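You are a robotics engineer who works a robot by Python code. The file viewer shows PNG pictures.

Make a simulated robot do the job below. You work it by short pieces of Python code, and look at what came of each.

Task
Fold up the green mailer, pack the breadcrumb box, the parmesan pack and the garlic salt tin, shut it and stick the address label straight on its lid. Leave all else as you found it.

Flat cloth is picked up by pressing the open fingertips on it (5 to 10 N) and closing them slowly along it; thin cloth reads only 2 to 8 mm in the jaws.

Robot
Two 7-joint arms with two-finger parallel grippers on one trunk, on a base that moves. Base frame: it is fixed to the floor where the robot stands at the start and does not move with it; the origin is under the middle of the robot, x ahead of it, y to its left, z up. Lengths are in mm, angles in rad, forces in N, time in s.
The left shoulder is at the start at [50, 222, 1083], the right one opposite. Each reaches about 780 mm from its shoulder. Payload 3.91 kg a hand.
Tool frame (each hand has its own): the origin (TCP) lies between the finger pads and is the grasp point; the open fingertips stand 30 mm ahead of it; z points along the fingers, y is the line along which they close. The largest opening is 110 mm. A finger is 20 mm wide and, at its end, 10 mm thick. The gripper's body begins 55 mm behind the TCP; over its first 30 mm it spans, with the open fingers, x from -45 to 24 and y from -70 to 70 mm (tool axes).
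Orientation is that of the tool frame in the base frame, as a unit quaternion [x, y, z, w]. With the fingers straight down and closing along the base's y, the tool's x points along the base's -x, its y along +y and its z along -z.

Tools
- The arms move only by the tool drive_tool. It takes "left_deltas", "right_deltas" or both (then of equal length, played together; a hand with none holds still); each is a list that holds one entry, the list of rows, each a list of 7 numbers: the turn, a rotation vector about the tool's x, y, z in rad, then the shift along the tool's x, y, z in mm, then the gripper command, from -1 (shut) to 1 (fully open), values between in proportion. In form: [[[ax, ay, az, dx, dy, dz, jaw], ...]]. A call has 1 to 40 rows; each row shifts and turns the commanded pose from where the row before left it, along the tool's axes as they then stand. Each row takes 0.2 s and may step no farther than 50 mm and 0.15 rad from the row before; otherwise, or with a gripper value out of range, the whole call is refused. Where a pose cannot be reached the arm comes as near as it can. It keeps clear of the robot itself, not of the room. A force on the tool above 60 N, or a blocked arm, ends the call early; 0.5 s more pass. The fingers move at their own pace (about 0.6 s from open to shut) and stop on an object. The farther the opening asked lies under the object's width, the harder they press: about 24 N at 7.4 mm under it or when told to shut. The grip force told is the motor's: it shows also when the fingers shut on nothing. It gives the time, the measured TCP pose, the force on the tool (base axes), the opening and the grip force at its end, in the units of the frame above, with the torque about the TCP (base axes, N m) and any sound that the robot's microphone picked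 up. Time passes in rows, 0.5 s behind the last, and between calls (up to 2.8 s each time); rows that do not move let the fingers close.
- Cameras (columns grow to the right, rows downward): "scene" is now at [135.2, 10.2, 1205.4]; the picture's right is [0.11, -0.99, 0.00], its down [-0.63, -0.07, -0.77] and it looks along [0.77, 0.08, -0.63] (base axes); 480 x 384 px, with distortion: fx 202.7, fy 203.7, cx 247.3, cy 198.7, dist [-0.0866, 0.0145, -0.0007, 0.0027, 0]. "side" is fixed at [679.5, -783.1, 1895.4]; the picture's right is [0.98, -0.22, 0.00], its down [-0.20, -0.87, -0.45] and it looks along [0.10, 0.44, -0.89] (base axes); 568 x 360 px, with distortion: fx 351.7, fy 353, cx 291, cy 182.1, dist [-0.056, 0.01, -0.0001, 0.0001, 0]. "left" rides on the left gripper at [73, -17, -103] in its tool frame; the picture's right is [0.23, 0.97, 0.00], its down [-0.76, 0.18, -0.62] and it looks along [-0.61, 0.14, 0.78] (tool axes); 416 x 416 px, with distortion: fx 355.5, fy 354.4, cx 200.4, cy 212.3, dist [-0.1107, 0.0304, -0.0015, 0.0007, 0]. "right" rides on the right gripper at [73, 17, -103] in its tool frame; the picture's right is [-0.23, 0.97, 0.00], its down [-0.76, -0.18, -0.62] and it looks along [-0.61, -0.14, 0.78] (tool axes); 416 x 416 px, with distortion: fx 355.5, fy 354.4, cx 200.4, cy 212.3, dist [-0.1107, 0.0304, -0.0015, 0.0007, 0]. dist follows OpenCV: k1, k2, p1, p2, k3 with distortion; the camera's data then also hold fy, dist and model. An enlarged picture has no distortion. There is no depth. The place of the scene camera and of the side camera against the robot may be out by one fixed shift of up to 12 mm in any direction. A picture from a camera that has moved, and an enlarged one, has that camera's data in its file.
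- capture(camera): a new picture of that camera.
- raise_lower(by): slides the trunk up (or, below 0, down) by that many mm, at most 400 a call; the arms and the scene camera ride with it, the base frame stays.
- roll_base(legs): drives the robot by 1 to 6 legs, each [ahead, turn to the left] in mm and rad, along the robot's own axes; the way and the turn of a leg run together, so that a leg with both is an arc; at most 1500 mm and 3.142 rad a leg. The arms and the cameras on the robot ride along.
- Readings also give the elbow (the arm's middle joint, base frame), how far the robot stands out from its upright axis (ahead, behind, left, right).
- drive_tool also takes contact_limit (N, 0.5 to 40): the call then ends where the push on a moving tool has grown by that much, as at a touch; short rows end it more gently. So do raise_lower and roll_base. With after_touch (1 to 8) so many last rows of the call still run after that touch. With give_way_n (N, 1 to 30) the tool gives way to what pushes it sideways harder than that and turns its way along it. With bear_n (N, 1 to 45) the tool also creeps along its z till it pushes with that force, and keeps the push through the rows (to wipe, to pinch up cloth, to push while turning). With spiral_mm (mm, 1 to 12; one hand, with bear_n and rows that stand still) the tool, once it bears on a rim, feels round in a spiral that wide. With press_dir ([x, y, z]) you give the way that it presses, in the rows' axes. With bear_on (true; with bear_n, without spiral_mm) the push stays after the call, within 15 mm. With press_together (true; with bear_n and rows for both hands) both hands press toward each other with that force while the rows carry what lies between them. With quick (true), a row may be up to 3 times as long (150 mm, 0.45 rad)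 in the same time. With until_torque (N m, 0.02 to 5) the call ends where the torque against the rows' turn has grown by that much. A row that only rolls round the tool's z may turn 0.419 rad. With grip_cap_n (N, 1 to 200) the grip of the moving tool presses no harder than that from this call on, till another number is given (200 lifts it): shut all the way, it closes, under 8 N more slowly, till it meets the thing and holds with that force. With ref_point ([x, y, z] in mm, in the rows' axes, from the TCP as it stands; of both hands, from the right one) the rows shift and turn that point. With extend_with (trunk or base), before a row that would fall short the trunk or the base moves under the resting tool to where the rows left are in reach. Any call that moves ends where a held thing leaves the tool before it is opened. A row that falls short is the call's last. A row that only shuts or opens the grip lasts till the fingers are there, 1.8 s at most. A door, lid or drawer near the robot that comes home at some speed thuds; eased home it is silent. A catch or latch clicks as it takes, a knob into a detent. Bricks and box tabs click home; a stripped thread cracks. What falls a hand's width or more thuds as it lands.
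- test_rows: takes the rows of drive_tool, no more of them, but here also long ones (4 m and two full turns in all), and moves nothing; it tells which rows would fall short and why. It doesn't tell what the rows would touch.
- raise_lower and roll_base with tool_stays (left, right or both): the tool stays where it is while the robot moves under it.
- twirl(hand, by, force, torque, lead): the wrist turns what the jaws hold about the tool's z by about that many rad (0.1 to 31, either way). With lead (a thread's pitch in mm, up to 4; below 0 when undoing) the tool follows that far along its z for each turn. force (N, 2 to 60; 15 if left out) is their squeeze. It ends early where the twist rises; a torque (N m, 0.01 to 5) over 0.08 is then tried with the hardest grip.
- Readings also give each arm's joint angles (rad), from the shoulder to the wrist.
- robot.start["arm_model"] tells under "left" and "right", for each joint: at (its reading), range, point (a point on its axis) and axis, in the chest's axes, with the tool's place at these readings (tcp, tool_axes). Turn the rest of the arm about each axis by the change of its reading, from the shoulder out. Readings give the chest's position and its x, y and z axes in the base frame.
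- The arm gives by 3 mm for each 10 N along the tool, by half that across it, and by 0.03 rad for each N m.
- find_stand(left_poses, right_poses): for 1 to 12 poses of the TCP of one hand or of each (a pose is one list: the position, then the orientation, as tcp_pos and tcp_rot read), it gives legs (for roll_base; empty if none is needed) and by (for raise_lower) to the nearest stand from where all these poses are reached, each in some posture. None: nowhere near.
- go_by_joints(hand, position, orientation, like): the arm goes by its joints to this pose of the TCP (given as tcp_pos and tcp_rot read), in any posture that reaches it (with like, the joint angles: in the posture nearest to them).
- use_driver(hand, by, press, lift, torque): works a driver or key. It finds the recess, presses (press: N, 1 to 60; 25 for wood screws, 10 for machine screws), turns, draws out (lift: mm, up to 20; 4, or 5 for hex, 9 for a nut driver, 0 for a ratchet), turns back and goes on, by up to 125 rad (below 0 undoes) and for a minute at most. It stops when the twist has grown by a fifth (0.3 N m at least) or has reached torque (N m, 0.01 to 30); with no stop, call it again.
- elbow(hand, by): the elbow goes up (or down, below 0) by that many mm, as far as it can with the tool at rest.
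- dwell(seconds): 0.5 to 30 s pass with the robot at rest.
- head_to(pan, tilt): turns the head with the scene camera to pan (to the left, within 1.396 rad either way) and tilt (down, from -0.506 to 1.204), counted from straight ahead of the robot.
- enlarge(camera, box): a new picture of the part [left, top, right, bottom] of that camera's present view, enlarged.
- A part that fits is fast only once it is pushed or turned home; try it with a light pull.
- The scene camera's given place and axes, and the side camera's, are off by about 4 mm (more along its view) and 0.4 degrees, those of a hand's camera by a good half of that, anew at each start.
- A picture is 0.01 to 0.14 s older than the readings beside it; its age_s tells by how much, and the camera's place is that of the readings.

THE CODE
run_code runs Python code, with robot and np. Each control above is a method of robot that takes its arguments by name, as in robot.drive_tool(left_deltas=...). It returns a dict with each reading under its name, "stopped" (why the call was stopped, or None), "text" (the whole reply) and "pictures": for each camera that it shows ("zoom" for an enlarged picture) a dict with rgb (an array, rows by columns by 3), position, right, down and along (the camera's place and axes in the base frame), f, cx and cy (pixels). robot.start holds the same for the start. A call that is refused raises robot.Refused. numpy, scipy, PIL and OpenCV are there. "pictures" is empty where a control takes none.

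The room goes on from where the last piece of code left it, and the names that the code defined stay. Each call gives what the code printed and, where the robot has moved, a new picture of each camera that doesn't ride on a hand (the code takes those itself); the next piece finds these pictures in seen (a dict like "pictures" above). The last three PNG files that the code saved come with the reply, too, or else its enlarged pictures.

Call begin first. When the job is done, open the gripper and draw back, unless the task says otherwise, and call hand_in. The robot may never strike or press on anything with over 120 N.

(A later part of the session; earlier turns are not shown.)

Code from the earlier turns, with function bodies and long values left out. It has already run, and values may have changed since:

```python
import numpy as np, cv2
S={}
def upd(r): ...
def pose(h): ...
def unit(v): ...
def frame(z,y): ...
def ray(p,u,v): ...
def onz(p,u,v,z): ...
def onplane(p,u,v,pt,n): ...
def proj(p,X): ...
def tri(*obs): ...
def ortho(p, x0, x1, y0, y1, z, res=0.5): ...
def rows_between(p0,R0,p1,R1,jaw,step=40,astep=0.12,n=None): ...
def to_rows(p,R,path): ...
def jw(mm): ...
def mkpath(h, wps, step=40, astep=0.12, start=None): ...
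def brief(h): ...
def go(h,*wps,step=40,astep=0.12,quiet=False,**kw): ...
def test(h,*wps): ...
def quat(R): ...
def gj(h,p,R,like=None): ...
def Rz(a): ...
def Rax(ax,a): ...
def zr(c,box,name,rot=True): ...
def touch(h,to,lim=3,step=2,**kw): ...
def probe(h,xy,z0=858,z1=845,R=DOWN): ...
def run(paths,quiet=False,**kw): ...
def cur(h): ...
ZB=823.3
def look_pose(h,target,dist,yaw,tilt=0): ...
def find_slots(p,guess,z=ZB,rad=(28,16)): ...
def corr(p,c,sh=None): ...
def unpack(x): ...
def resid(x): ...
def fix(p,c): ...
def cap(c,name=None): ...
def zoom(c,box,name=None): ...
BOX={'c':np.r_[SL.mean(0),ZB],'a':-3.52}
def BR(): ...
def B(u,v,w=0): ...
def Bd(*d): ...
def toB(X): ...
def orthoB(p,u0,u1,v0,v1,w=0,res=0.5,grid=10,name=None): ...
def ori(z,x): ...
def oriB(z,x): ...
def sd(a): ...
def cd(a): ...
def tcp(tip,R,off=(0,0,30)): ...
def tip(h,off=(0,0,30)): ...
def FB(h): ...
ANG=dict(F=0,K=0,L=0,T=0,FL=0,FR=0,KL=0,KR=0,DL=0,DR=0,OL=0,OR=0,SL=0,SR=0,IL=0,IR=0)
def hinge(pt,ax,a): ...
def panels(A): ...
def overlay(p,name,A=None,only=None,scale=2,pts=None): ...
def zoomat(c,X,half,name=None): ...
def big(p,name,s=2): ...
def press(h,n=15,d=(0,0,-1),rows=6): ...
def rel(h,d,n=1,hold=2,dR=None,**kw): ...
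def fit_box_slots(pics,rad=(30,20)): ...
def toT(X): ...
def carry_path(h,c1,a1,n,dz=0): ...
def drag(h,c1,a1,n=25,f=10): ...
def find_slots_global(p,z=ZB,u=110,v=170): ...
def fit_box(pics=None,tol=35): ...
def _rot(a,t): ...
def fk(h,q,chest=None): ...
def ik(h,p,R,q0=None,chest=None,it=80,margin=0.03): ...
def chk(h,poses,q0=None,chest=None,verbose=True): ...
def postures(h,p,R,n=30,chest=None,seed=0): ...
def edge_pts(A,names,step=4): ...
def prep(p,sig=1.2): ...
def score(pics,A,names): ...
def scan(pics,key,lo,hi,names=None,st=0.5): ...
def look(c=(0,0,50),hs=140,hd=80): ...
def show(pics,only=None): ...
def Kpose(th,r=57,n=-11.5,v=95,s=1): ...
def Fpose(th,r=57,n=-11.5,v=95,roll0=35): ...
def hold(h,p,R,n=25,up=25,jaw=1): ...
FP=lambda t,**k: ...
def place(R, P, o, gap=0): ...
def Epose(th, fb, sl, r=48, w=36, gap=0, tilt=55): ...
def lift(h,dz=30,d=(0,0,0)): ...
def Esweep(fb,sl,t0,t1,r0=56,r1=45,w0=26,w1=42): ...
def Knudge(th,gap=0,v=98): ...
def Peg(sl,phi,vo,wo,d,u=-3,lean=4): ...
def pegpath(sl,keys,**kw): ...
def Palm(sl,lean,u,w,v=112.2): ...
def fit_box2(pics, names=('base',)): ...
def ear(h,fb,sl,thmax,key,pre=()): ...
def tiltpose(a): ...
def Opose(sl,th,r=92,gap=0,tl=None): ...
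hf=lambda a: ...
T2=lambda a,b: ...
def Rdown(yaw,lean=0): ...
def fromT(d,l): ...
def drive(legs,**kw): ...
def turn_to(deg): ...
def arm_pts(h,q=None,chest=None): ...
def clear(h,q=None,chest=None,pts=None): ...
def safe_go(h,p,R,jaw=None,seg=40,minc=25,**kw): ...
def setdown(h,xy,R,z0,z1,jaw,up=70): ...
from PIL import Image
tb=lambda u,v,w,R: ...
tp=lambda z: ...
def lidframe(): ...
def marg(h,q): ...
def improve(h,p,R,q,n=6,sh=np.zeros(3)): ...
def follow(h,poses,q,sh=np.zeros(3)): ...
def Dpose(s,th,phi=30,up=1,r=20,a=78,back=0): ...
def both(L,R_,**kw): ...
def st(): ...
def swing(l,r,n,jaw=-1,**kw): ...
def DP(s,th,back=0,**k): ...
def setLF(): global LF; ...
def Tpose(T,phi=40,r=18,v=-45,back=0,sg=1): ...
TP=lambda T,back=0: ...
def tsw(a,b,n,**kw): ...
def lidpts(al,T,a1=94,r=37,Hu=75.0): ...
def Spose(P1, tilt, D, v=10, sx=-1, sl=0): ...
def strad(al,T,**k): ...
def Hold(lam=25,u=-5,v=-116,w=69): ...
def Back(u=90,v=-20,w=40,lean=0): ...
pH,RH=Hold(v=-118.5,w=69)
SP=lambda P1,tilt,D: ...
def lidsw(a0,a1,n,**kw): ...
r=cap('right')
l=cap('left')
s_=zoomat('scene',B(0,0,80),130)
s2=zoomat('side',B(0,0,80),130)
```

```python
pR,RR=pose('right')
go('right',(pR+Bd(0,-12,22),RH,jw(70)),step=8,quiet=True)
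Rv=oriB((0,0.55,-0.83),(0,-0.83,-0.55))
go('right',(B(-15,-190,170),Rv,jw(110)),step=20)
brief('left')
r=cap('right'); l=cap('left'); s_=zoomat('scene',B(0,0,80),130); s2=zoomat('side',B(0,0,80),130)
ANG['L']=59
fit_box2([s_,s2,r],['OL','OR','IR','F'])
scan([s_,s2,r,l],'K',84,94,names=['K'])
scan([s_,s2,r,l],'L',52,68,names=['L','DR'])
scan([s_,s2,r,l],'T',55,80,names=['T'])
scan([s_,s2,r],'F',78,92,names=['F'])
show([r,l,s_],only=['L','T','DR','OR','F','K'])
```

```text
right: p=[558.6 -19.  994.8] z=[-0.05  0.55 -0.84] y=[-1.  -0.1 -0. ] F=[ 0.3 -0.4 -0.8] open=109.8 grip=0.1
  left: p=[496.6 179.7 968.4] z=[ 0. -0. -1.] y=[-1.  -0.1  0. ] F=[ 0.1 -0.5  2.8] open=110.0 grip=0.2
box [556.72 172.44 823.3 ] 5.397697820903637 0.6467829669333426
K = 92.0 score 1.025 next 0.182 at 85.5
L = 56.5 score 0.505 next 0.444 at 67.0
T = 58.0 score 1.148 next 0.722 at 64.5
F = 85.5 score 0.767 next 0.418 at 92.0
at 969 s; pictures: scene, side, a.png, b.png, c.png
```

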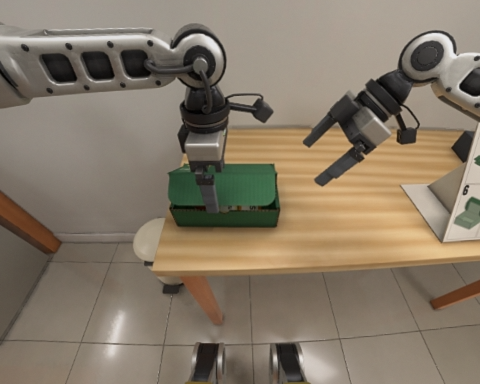

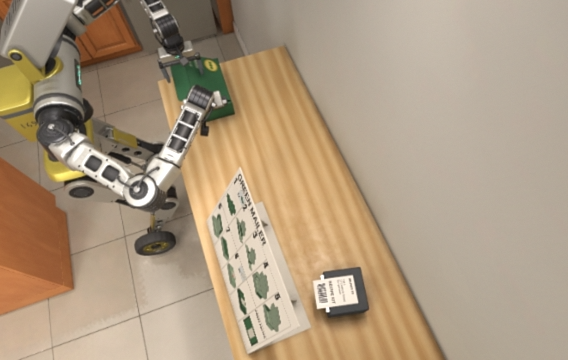

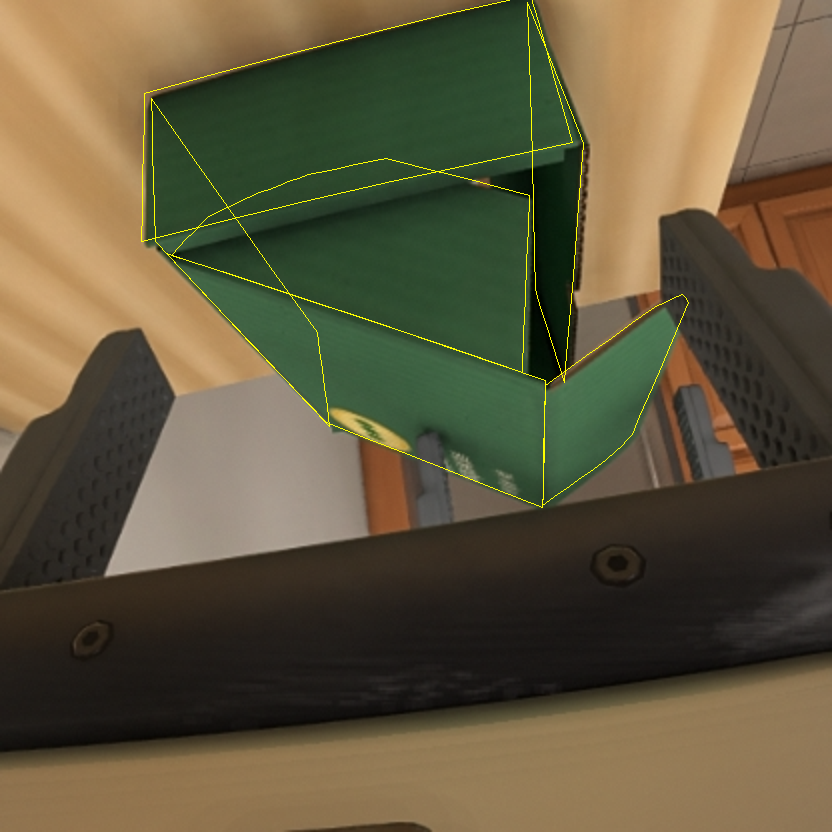

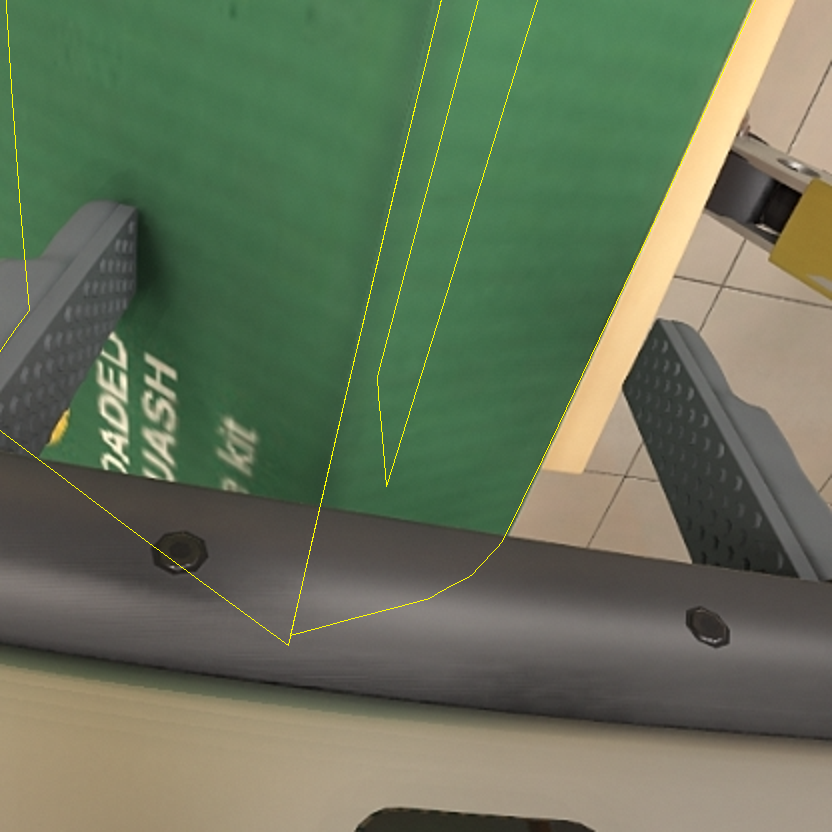

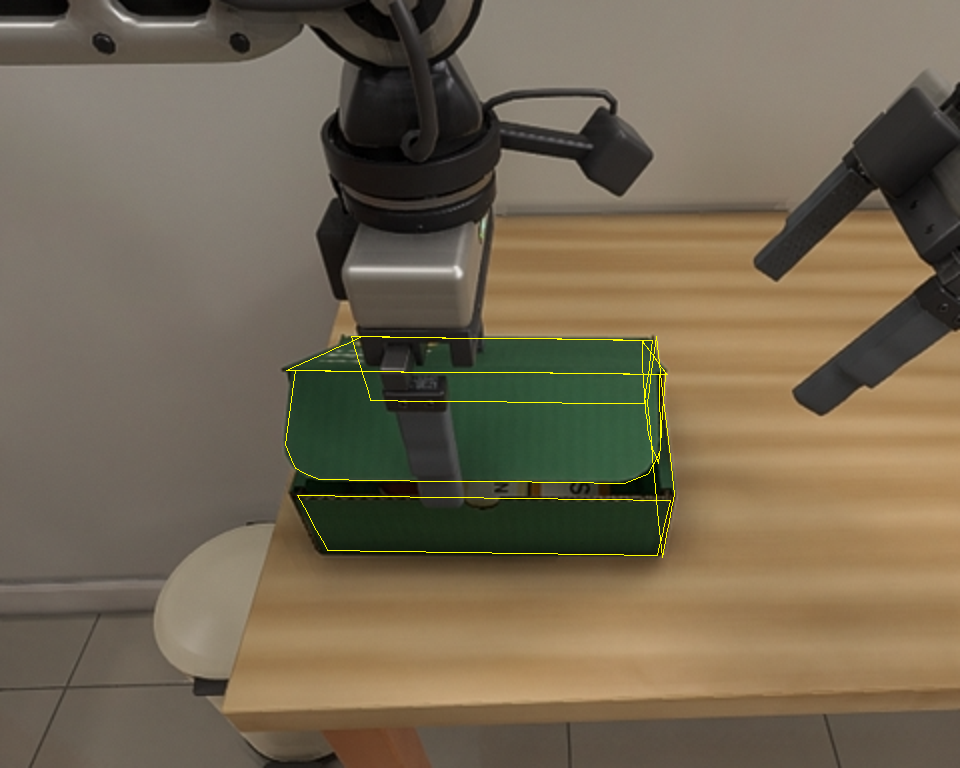

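```python
z=zoomat('right',B(-60,-100,105),75)
def profile(p,v,u0=-120,u1=100,w0=40,w1=170,res=0.2,name='a.png'):
    import cv2
    U,W=np.meshgrid(np.arange(u0,u1,res),np.arange(w1,w0,-res))
    X=BOX['c']+np.stack([U,np.full_like(U,v),W],-1).reshape(-1,3)@np.array([Bd(1,0,0),Bd(0,1,0),Bd(0,0,1)])
    uv=np.array(proj(p,X)).reshape(U.shape+(2,)).astype(np.float32)
    im=cv2.remap(np.ascontiguousarray(p['rgb']),uv[...,0],uv[...,1],cv2.INTER_CUBIC)
    im=np.clip(255*(im/255.)**0.6,0,255).astype(np.uint8)
    for u in range(int(np.ceil(u0/10))*10,int(u1),10):
        x=int((u-u0)/res); 
        for w in range(int(np.ceil(w0/10))*10,int(w1),10):
            y=int((w1-w)/res); cv2.circle(im,(x,y),1,(255,255,0),-1)
        cv2.putText(im,str(u),(x-10,12),cv2.FONT_HERSHEY_SIMPLEX,0.35,(255,0,0),1)
    for w in range(int(np.ceil(w0/10))*10,int(w1),10):
        cv2.putText(im,str(w),(0,int((w1-w)/res)+4),cv2.FONT_HERSHEY_SIMPLEX,0.35,(255,0,0),1)
    Image.fromarray(im).save(name)
profile(z,-100,-125,0,45,160,0.125,'a.png')
profile(r,-104,-125,100,-10,160,0.2,'b.png')
print(tip('left'))
```

```text
[-59.17  12.88 115.1 ]
at 969 s; pictures: a.png, b.png
```

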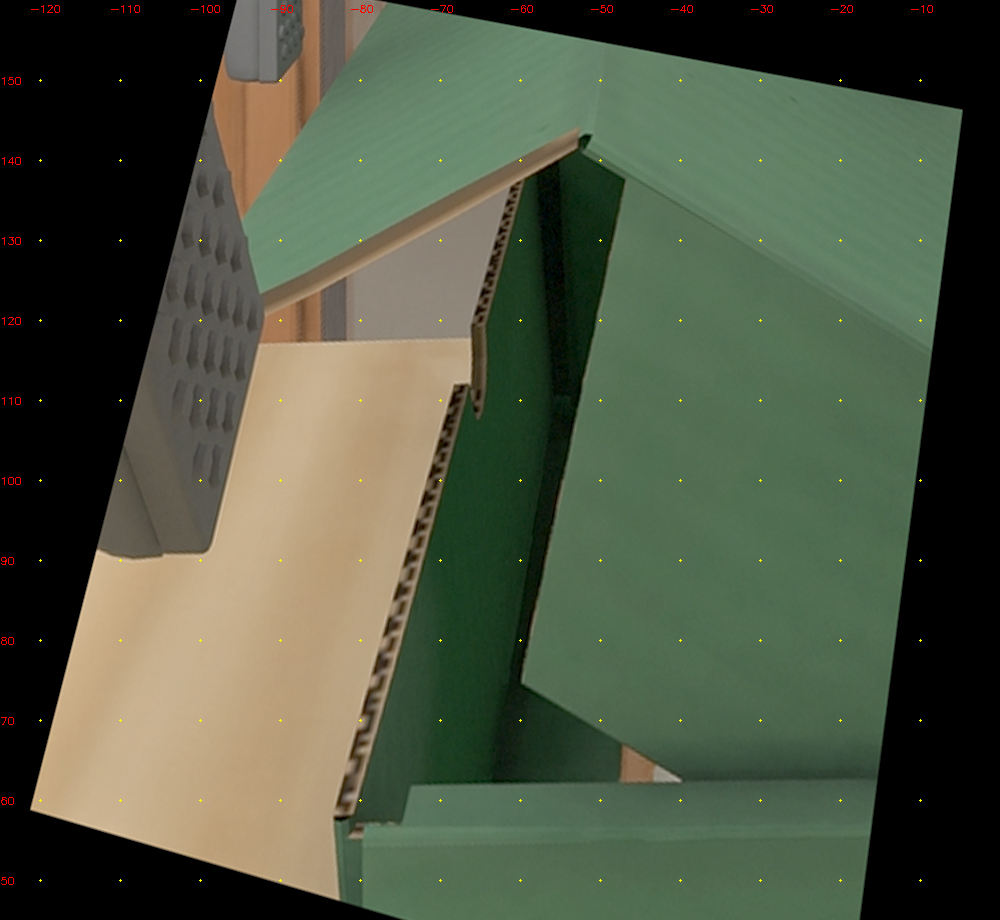

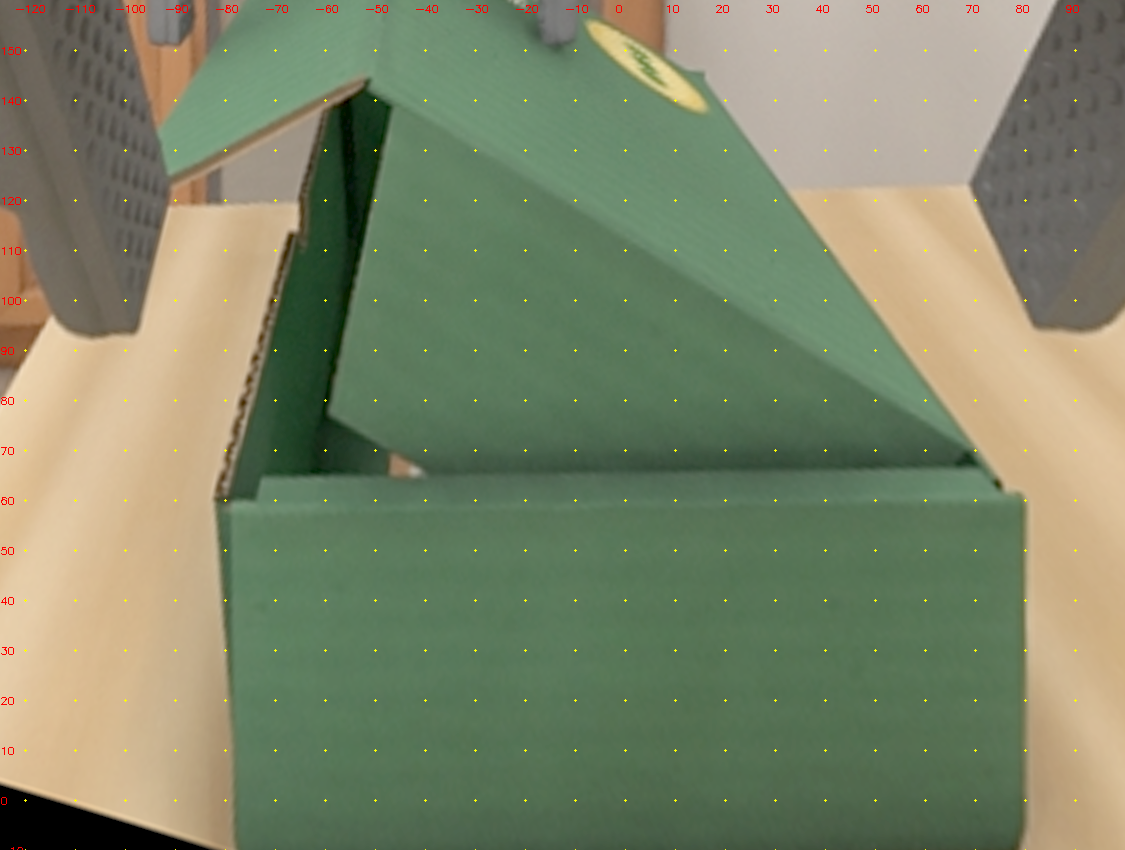

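```python
pB,RB=Back(u=104,v=-22,w=42)
Rm=Rdown(BOX['a']+150,0)
test('right',(tcp(B(90,-200,150),Rm),Rm,jw(96)),(tcp(B(115,-100,110),RB),RB,jw(96)),(tcp(B(108,-22,90),RB),RB,jw(96)),(pB,RB,jw(96)))
go('right',(tcp(B(90,-200,150),Rm),Rm,jw(96)),step=25,astep=0.1)
go('right',(tcp(B(112,-110,90),RB),RB,jw(96)),step=20,astep=0.1,contact_limit=6)
s2=zoomat('side',B(40,0,120),220); s_=zoomat('scene',B(40,0,120),220); big(s_,'a.png',2); big(s2,'b.png',2)
print(S['right_elbow'],S['right_joint angles'])
```

```text
7 rows: every row is in reach
  right: p=[ 665.7  -17.6 1001.4] z=[-0.  0. -1.] y=[-0.41 -0.91  0.  ] F=[-0.2  0.4  0.9] open=96.0 grip=0.1
  right: p=[677.3  70.6 943.3] z=[ 0. -0. -1.] y=[ 0.09 -1.    0.  ] F=[ 0.   0.6 -0.9] open=96.0 grip=0.1
     err [-1.27 -2.87  0.  ] 0.004
[473.0, -129.3, 1116.2] [1.56, 0.148, -1.484, 0.888, 1.504, -1.632, -2.386]
at 977 s; pictures: scene, side, a.png, b.png
```

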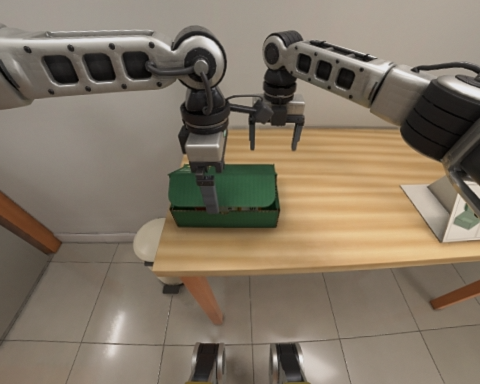

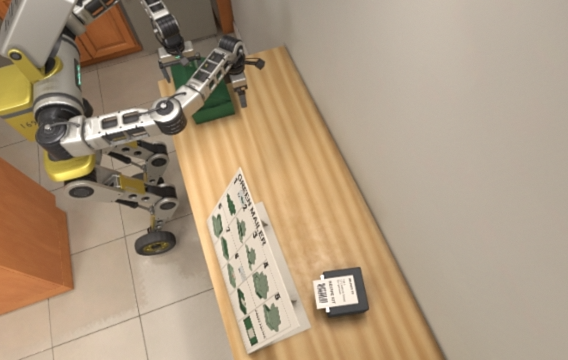

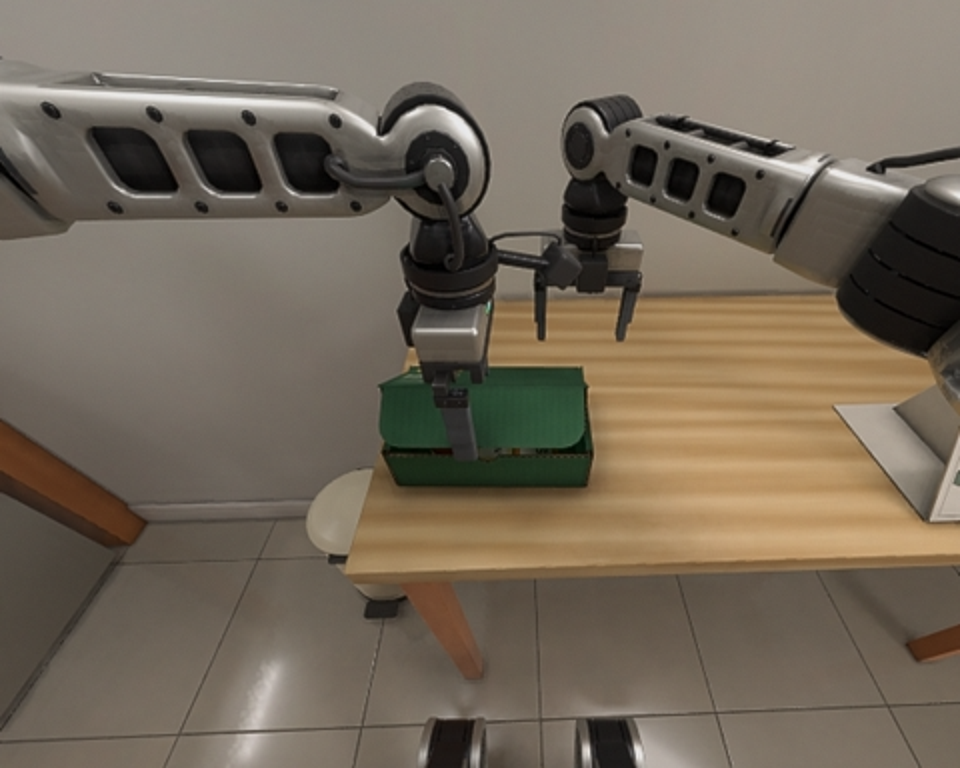

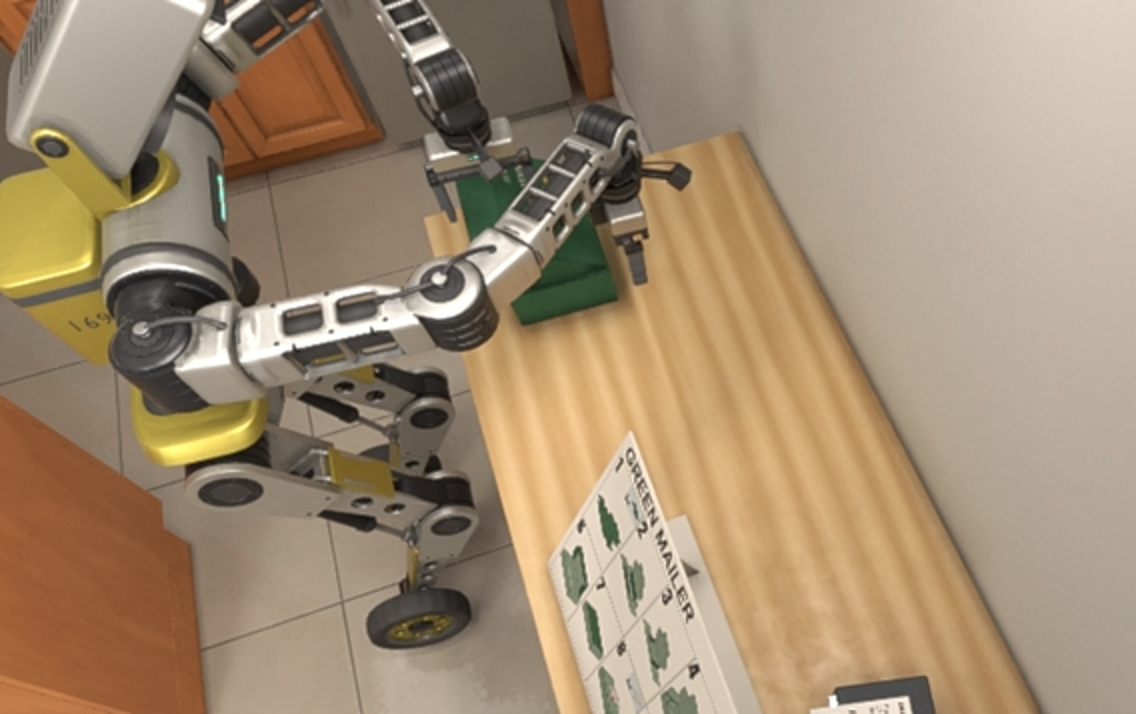

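```python
def strad(al,T,Hu=71,a1=89.6,r=37):
    P1,P2,_=lidpts(al,T,a1,r,Hu); dd=P1-P2; return P1,np.degrees(np.arctan2(dd[2],dd[0])),np.linalg.norm(dd)
print(strad(31.2,59.5),strad(31,68),strad(30.5,76))
P1,t1,D1=strad(31.2,59.5)
rows=[(*SP(P1,t,110),jw(110)) for t in np.linspace(0,-9,7)[1:]]
for D in (104,98,92,86): rows+=[(*SP(P1,-9,D),jw(D))]*2
both(rows,None); print(FB('left'))
l=cap('left'); big(l,'a.png',2)
rows=[]
for al,T in ((31.2,60),(31,68),(30.5,76)):
    P,t,D=strad(al,T); rows+=[(*SP(P,t,D),jw(D))]*3
both(rows,None); print(FB('left'),S['left_finger_force'])
l=cap('left'); big(l,'b.png',2)
s2=zoomat('side',B(0,0,100),130); big(s2,'c.png',2)
```

```text
(array([ -4.19,   0.  , 115.11]), np.float64(-7.451191436160676), np.float64(82.58477161004792)) (array([ -4.36,   0.  , 114.85]), np.float64(-4.029740496710697), np.float64(79.50315877493045)) (array([ -4.78,   0.  , 114.19]), np.float64(-0.5786206408061128), np.float64(76.22836487909292))
  left: p=[513.  182.6 976.3] z=[-0.16 -0.02 -0.99] y=[-0.98 -0.09  0.17] F=[-0.8 -0.5  1. ] open=86.0 grip=0.5
     err [-0.81  2.16  1.53] 0.009
[-0.84 -0.42  1.  ]
  left: p=[514.1 179.4 967.8] z=[-0.01  0.   -1.  ] y=[-1.   -0.1   0.01] F=[-1.2  0.3  0.7] open=76.9 grip=0.6
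[-1.17  0.41  0.7 ] 0.6
at 982 s; pictures: scene, side, a.png, b.png, c.png
```

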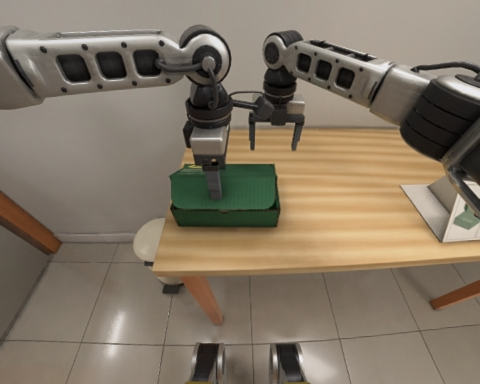

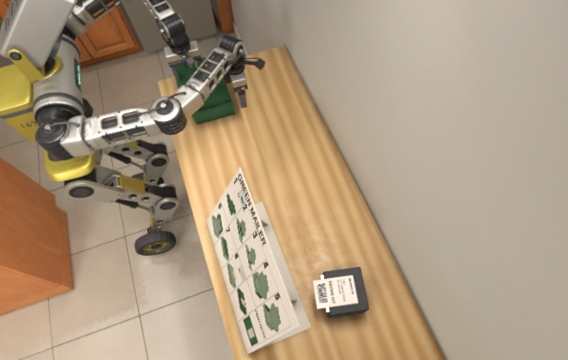

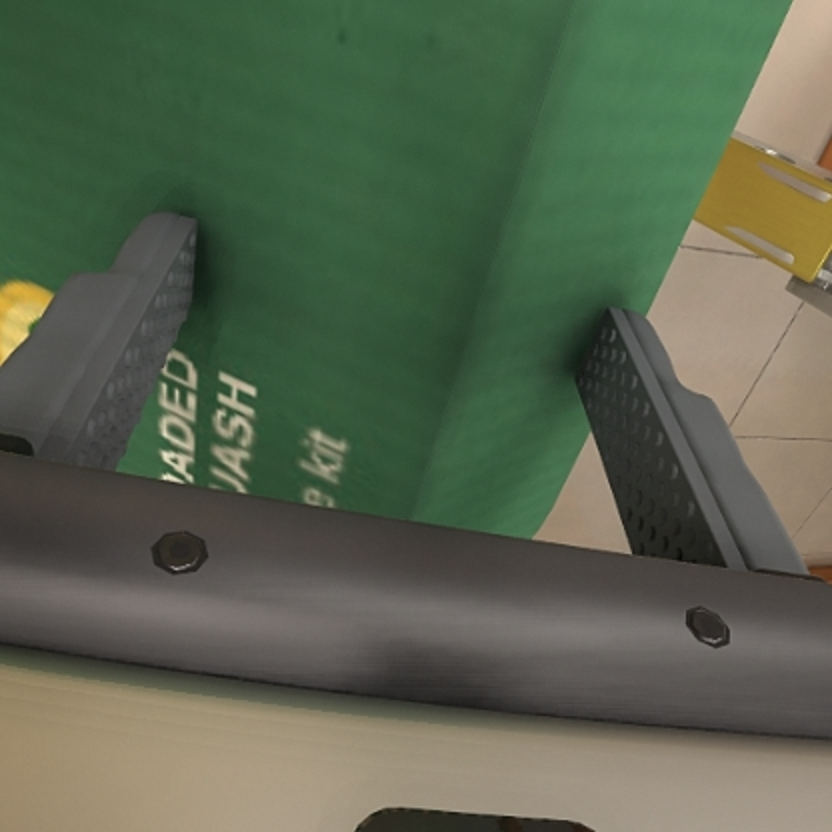

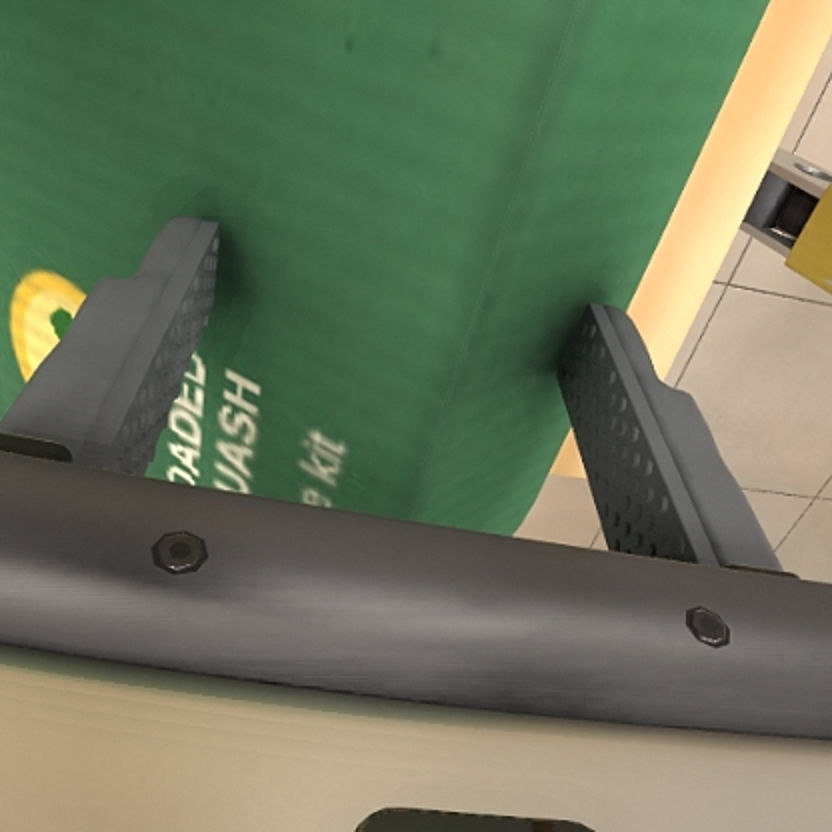

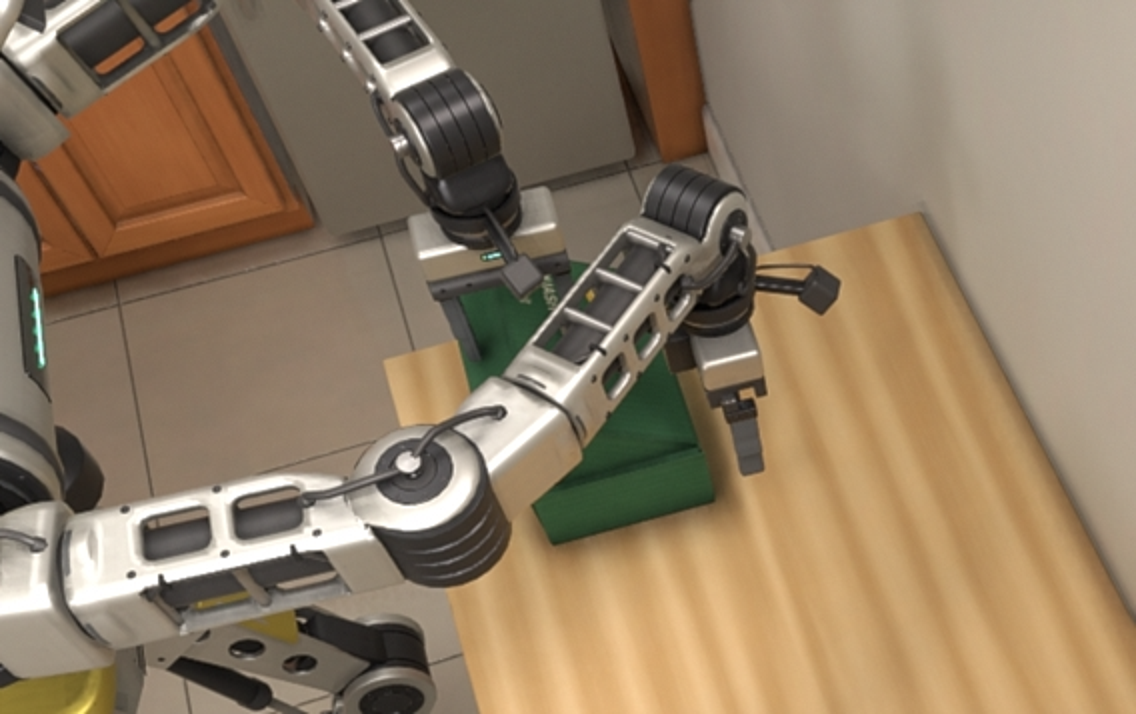

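```python
go('right',(tcp(B(112,-60,60),RB),RB,jw(100)),step=12,contact_limit=5)
s2=zoomat('side',B(20,0,140),170); big(s2,'a.png',2)
go('right',(tcp(B(108,-28,42),RB),RB,jw(100)),step=6,contact_limit=5)
go('right',(tcp(B(88,-28,42),RB),RB,jw(100)),step=2,contact_limit=2.5); print(tip('right'),FB('left'))
s2=zoomat('side',B(20,0,140),170); big(s2,'b.png',2)
r=cap('right'); overlay(r,'c.png',only=['K','L'])
```

```text
right: p=[674.  124.7 912.4] z=[ 0. -0. -1.] y=[ 0.09 -1.    0.  ] F=[-0.4 -1.  -0.6] open=100.0 grip=0.0
  right: p=[667.5 156.  895.9] z=[-0.    0.01 -1.  ] y=[ 0.09 -1.   -0.01] F=[0.4 0.4 0.4] open=100.0 grip=0.2
  right: p=[646.9 152.  894.4] z=[ 0. -0. -1.] y=[ 0.1 -1.   0. ] F=[-0.2 -0.2  0.5] open=100.0 grip=0.1
[ 87.97 -28.9   41.1 ] [-0.86 -0.62  1.7 ]
at 990 s; pictures: scene, side, a.png, b.png, c.png
```

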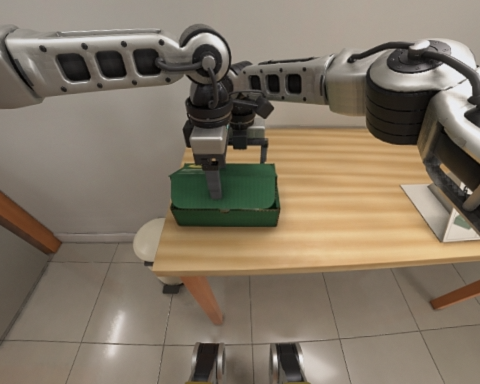

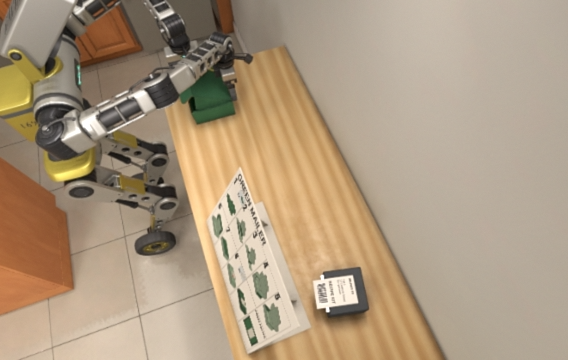

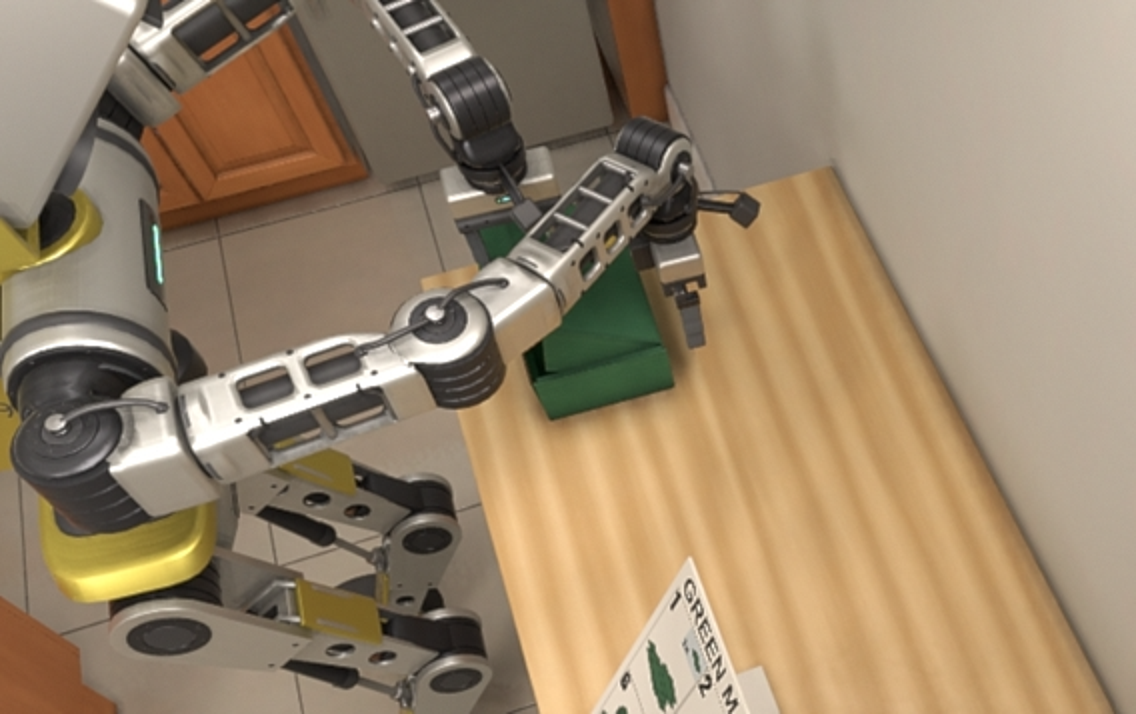

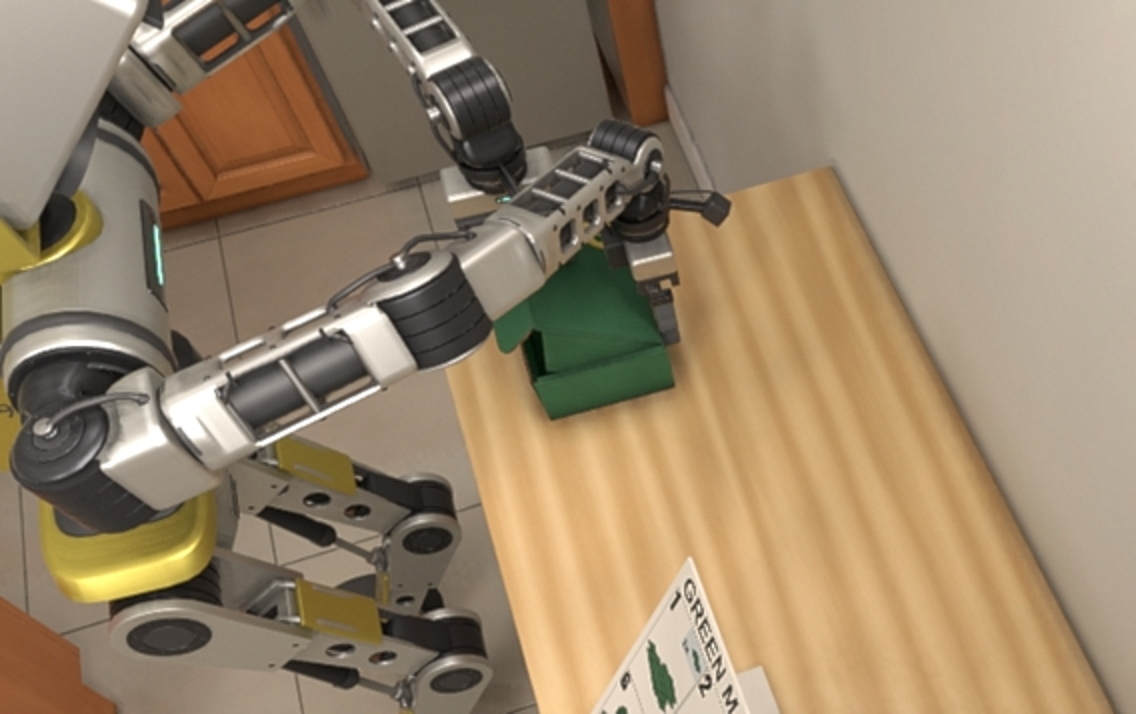

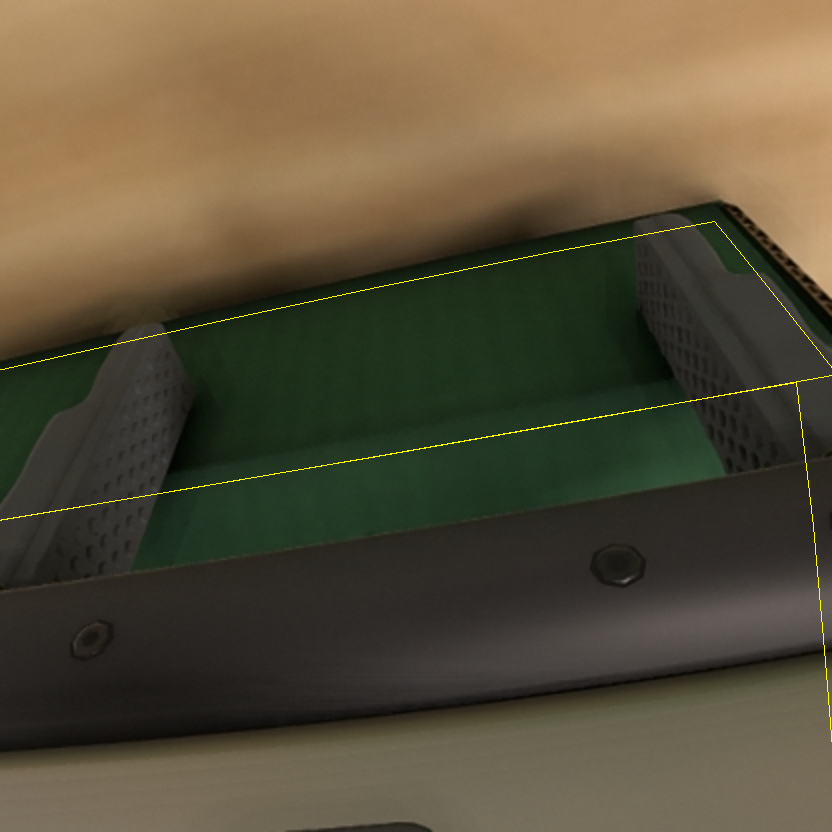

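```python
def stepT(lst,n=3,**kw):
    rows=[]
    for al,T,Hu in lst:
        P,t,D=strad(al,T,Hu); rows+=[(*SP(P,t,D),jw(D))]*n; print('   ',al,T,P.round(1),round(t,1),round(D,1))
    both(rows,None,**kw); st()
stepT([(30.5,84,72),(30,91,73)])
l=cap('left'); big(l,'a.png',2)
stepT([(29.5,97.5,74),(29,104,74.5)])
l=cap('left'); s_=zoomat('scene',B(-50,0,80),120); s2=zoomat('side',B(-40,-60,70),90)
big(l,'a.png',2); big(s_,'b.png',2); big(s2,'c.png',2)
```

```text
30.5 84 [ -3.8   0.  114.2] 2.3 72.6
    30 91 [ -3.2   0.  113.5] 5.2 69.2
  left: p=[514.5 179.5 963.3] z=[ 0.09  0.01 -1.  ] y=[-0.99 -0.09 -0.09] F=[-2.6 -0.5  2.6] open=70.0 grip=1.9
    left F [-2.6 -0.3  2.6] T [-0.01  0.18  0.04] open 70.0 grip 1.9
    right F [2.  0.2 0.6] T [ 0.   -0.11 -0.04] open 100.0 grip 0.1
    29.5 97.5 [ -2.6   0.  112.9] 7.8 65.8
    29 104 [ -2.5   0.  112.2] 10.3 62.2
  left: p=[517.  181.  959.8] z=[ 0.18  0.02 -0.98] y=[-0.98 -0.1  -0.18] F=[-3.9  0.   1.4] open=63.2 grip=1.6
    left F [-3.9  0.4  1.4] T [-0.04  0.12 -0.03] open 63.2 grip 1.6
    right F [ 3.1 -0.6  0.1] T [ 0.   -0.07 -0.16] open 100.0 grip 0.0
at 992 s; pictures: scene, side, a.png, b.png, c.png
```

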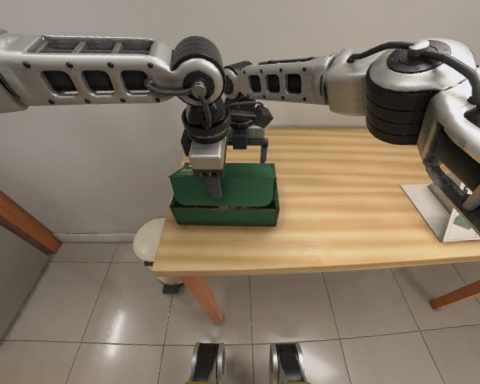

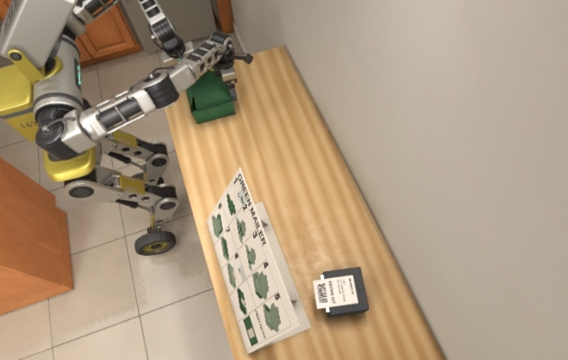

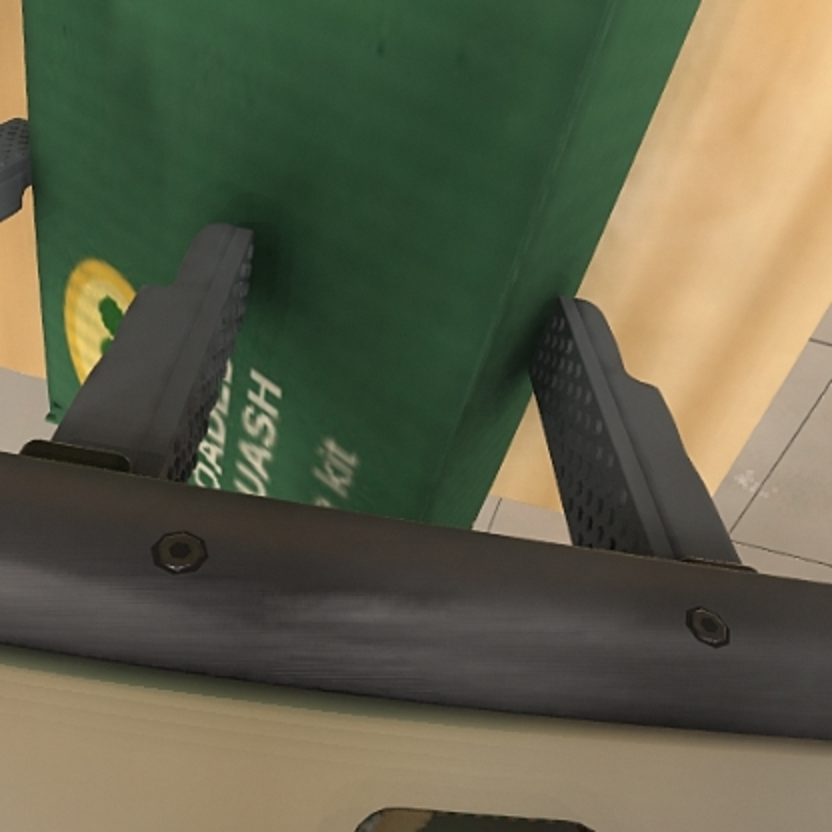

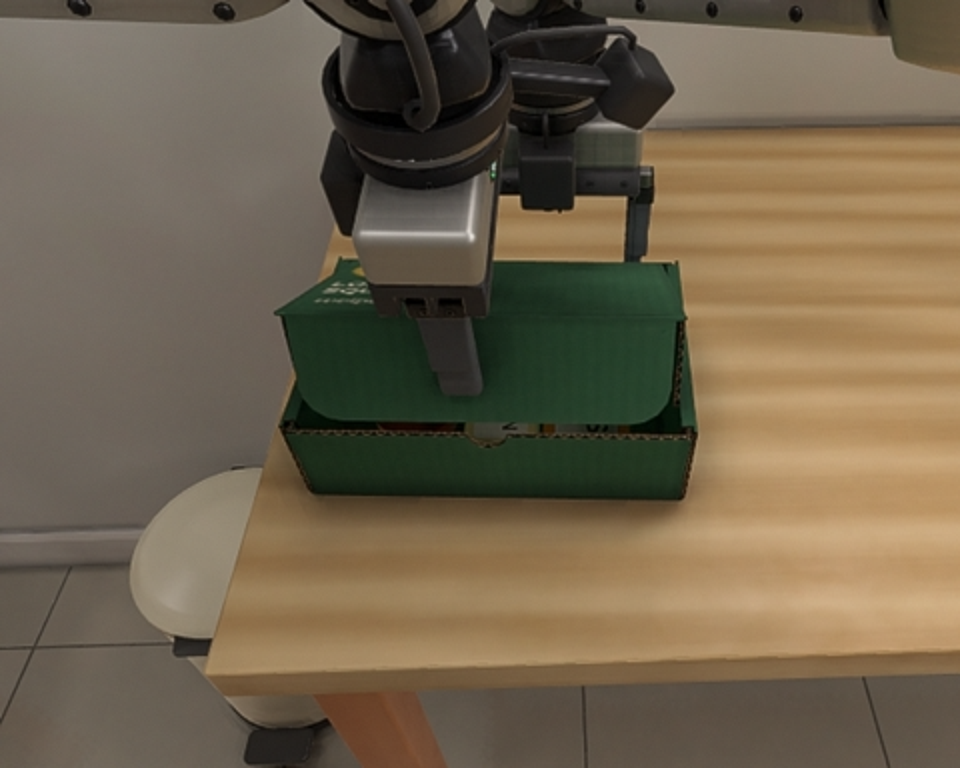

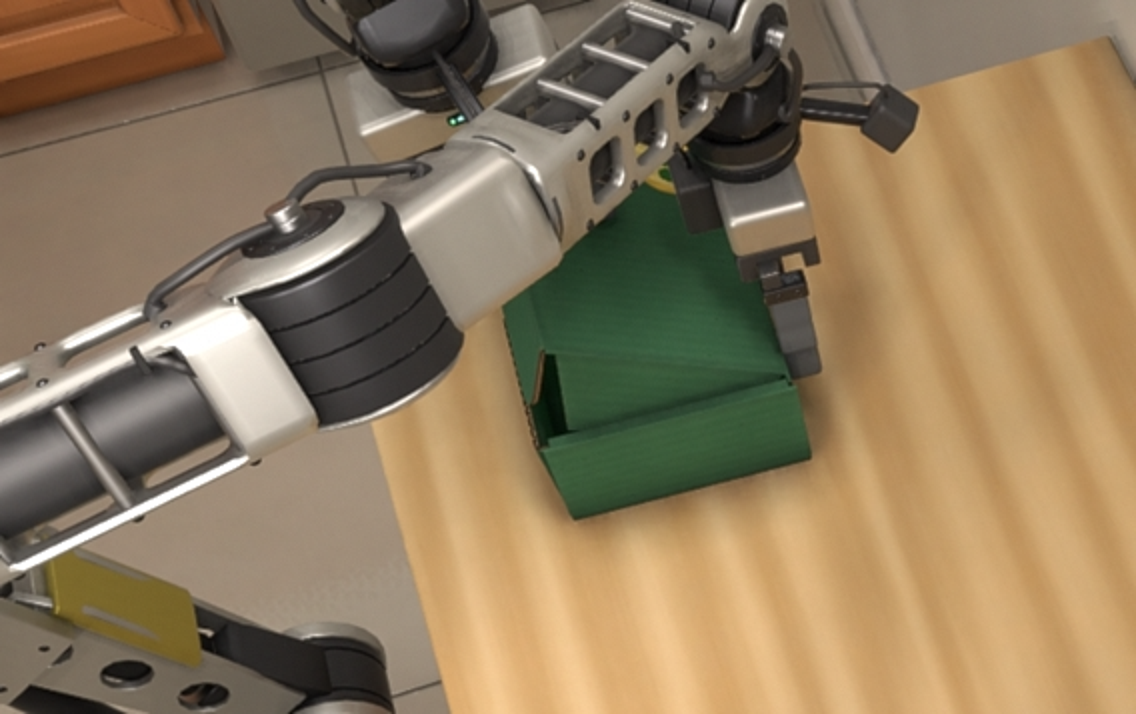

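```python
def lineUW(obs):
    # obs: list of (pic,px,py in 2x coords); line parallel to v
    A=[];b=[]
    for p,x,y in obs:
        X1=toB(onz(p,x/2-0.25,y/2-0.25,900)); X2=toB(onz(p,x/2-0.25,y/2-0.25,800))
        d=(X2-X1)[[0,2]]; d/=np.linalg.norm(d); n=np.array([-d[1],d[0]]); A.append(n); b.append(n@X1[[0,2]])
    A=np.array(A);b=np.array(b); s=np.linalg.lstsq(A,b,rcond=None)[0]; return s.round(1),(A@s-b).round(1)
print('tuck tip',lineUW([(l,700,0),(l,585,275),(l,472,525),(s_,350,421),(s_,620,422)]))
print('crease',lineUW([(l,612,0),(l,440,500),(s_,330,315),(s_,620,319)]))
print('rim',lineUW([(s_,400,436),(s_,620,439),(s2,505,318),(s2,538,440)]))
print('tuck tip(side)',toB(onz(s2,536/2,402/2,ZB+85)))
print(tip('left'),tip('left',(0,31.6,30)),tip('left',(0,-31.6,30)))
```

```text
tuck tip (array([-74.4,  77. ]), array([ 0.5,  0.5, -0.9,  0.7, -0.7]))
crease (array([-53.4, 134.5]), array([-0.8,  0.8, -0.1,  0.1]))
rim (array([-74.1,  63. ]), array([ 0. , -0. ,  0.8, -0.8]))
tuck tip(side) [-66.82 -93.55  85.  ]
[-33.41  12.35 106.98] [-64.5   12.24 101.36] [ -2.31  12.46 112.6 ]
at 992 s; pictures: none, as the robot has not moved
```

```python
stepT([(28.5,110,75)],n=4)
l=cap('left'); s_=zoomat('scene',B(-50,0,80),120)
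big(l,'a.png',2); big(s_,'b.png',2)
rows=[]
for al in np.linspace(28.5,22.5,7)[1:]:
    P,t,D=strad(al,110,75); rows+=[(*SP(P,t,D),jw(D))]
both(rows,None,contact_limit=4); st()
s3=zoomat('scene',B(-50,0,80),120); big(s3,'c.png',2)
```

```text
28.5 110 [ -2.4   0.  111.5] 12.5 58.8
  left: p=[516.4 179.3 957.5] z=[ 0.21  0.02 -0.98] y=[-0.97 -0.09 -0.21] F=[-4.2 -0.9  1.6] open=60.1 grip=1.5
    left F [-4.3 -0.5  1.6] T [ 0.    0.27 -0.02] open 60.1 grip 1.5
    right F [ 3.  -0.3  0. ] T [ 0.   -0.08 -0.12] open 100.0 grip 0.4
  left: p=[514.  181.8 946.2] z=[ 0.32  0.02 -0.95] y=[-0.94 -0.09 -0.32] F=[-3.4 -1.8  0.9] open=59.8 grip=1.6
     err [2.29 1.56 0.57] 0.007
    left F [-3.6 -1.5  0.9] T [-0.1  0.2  0. ] open 59.8 grip 1.6
    right F [ 3.9  0.2 -0.5] T [ 0.   -0.08 -0.14] open 100.0 grip 0.0
at 995 s; pictures: scene, side, a.png, b.png, c.png
```

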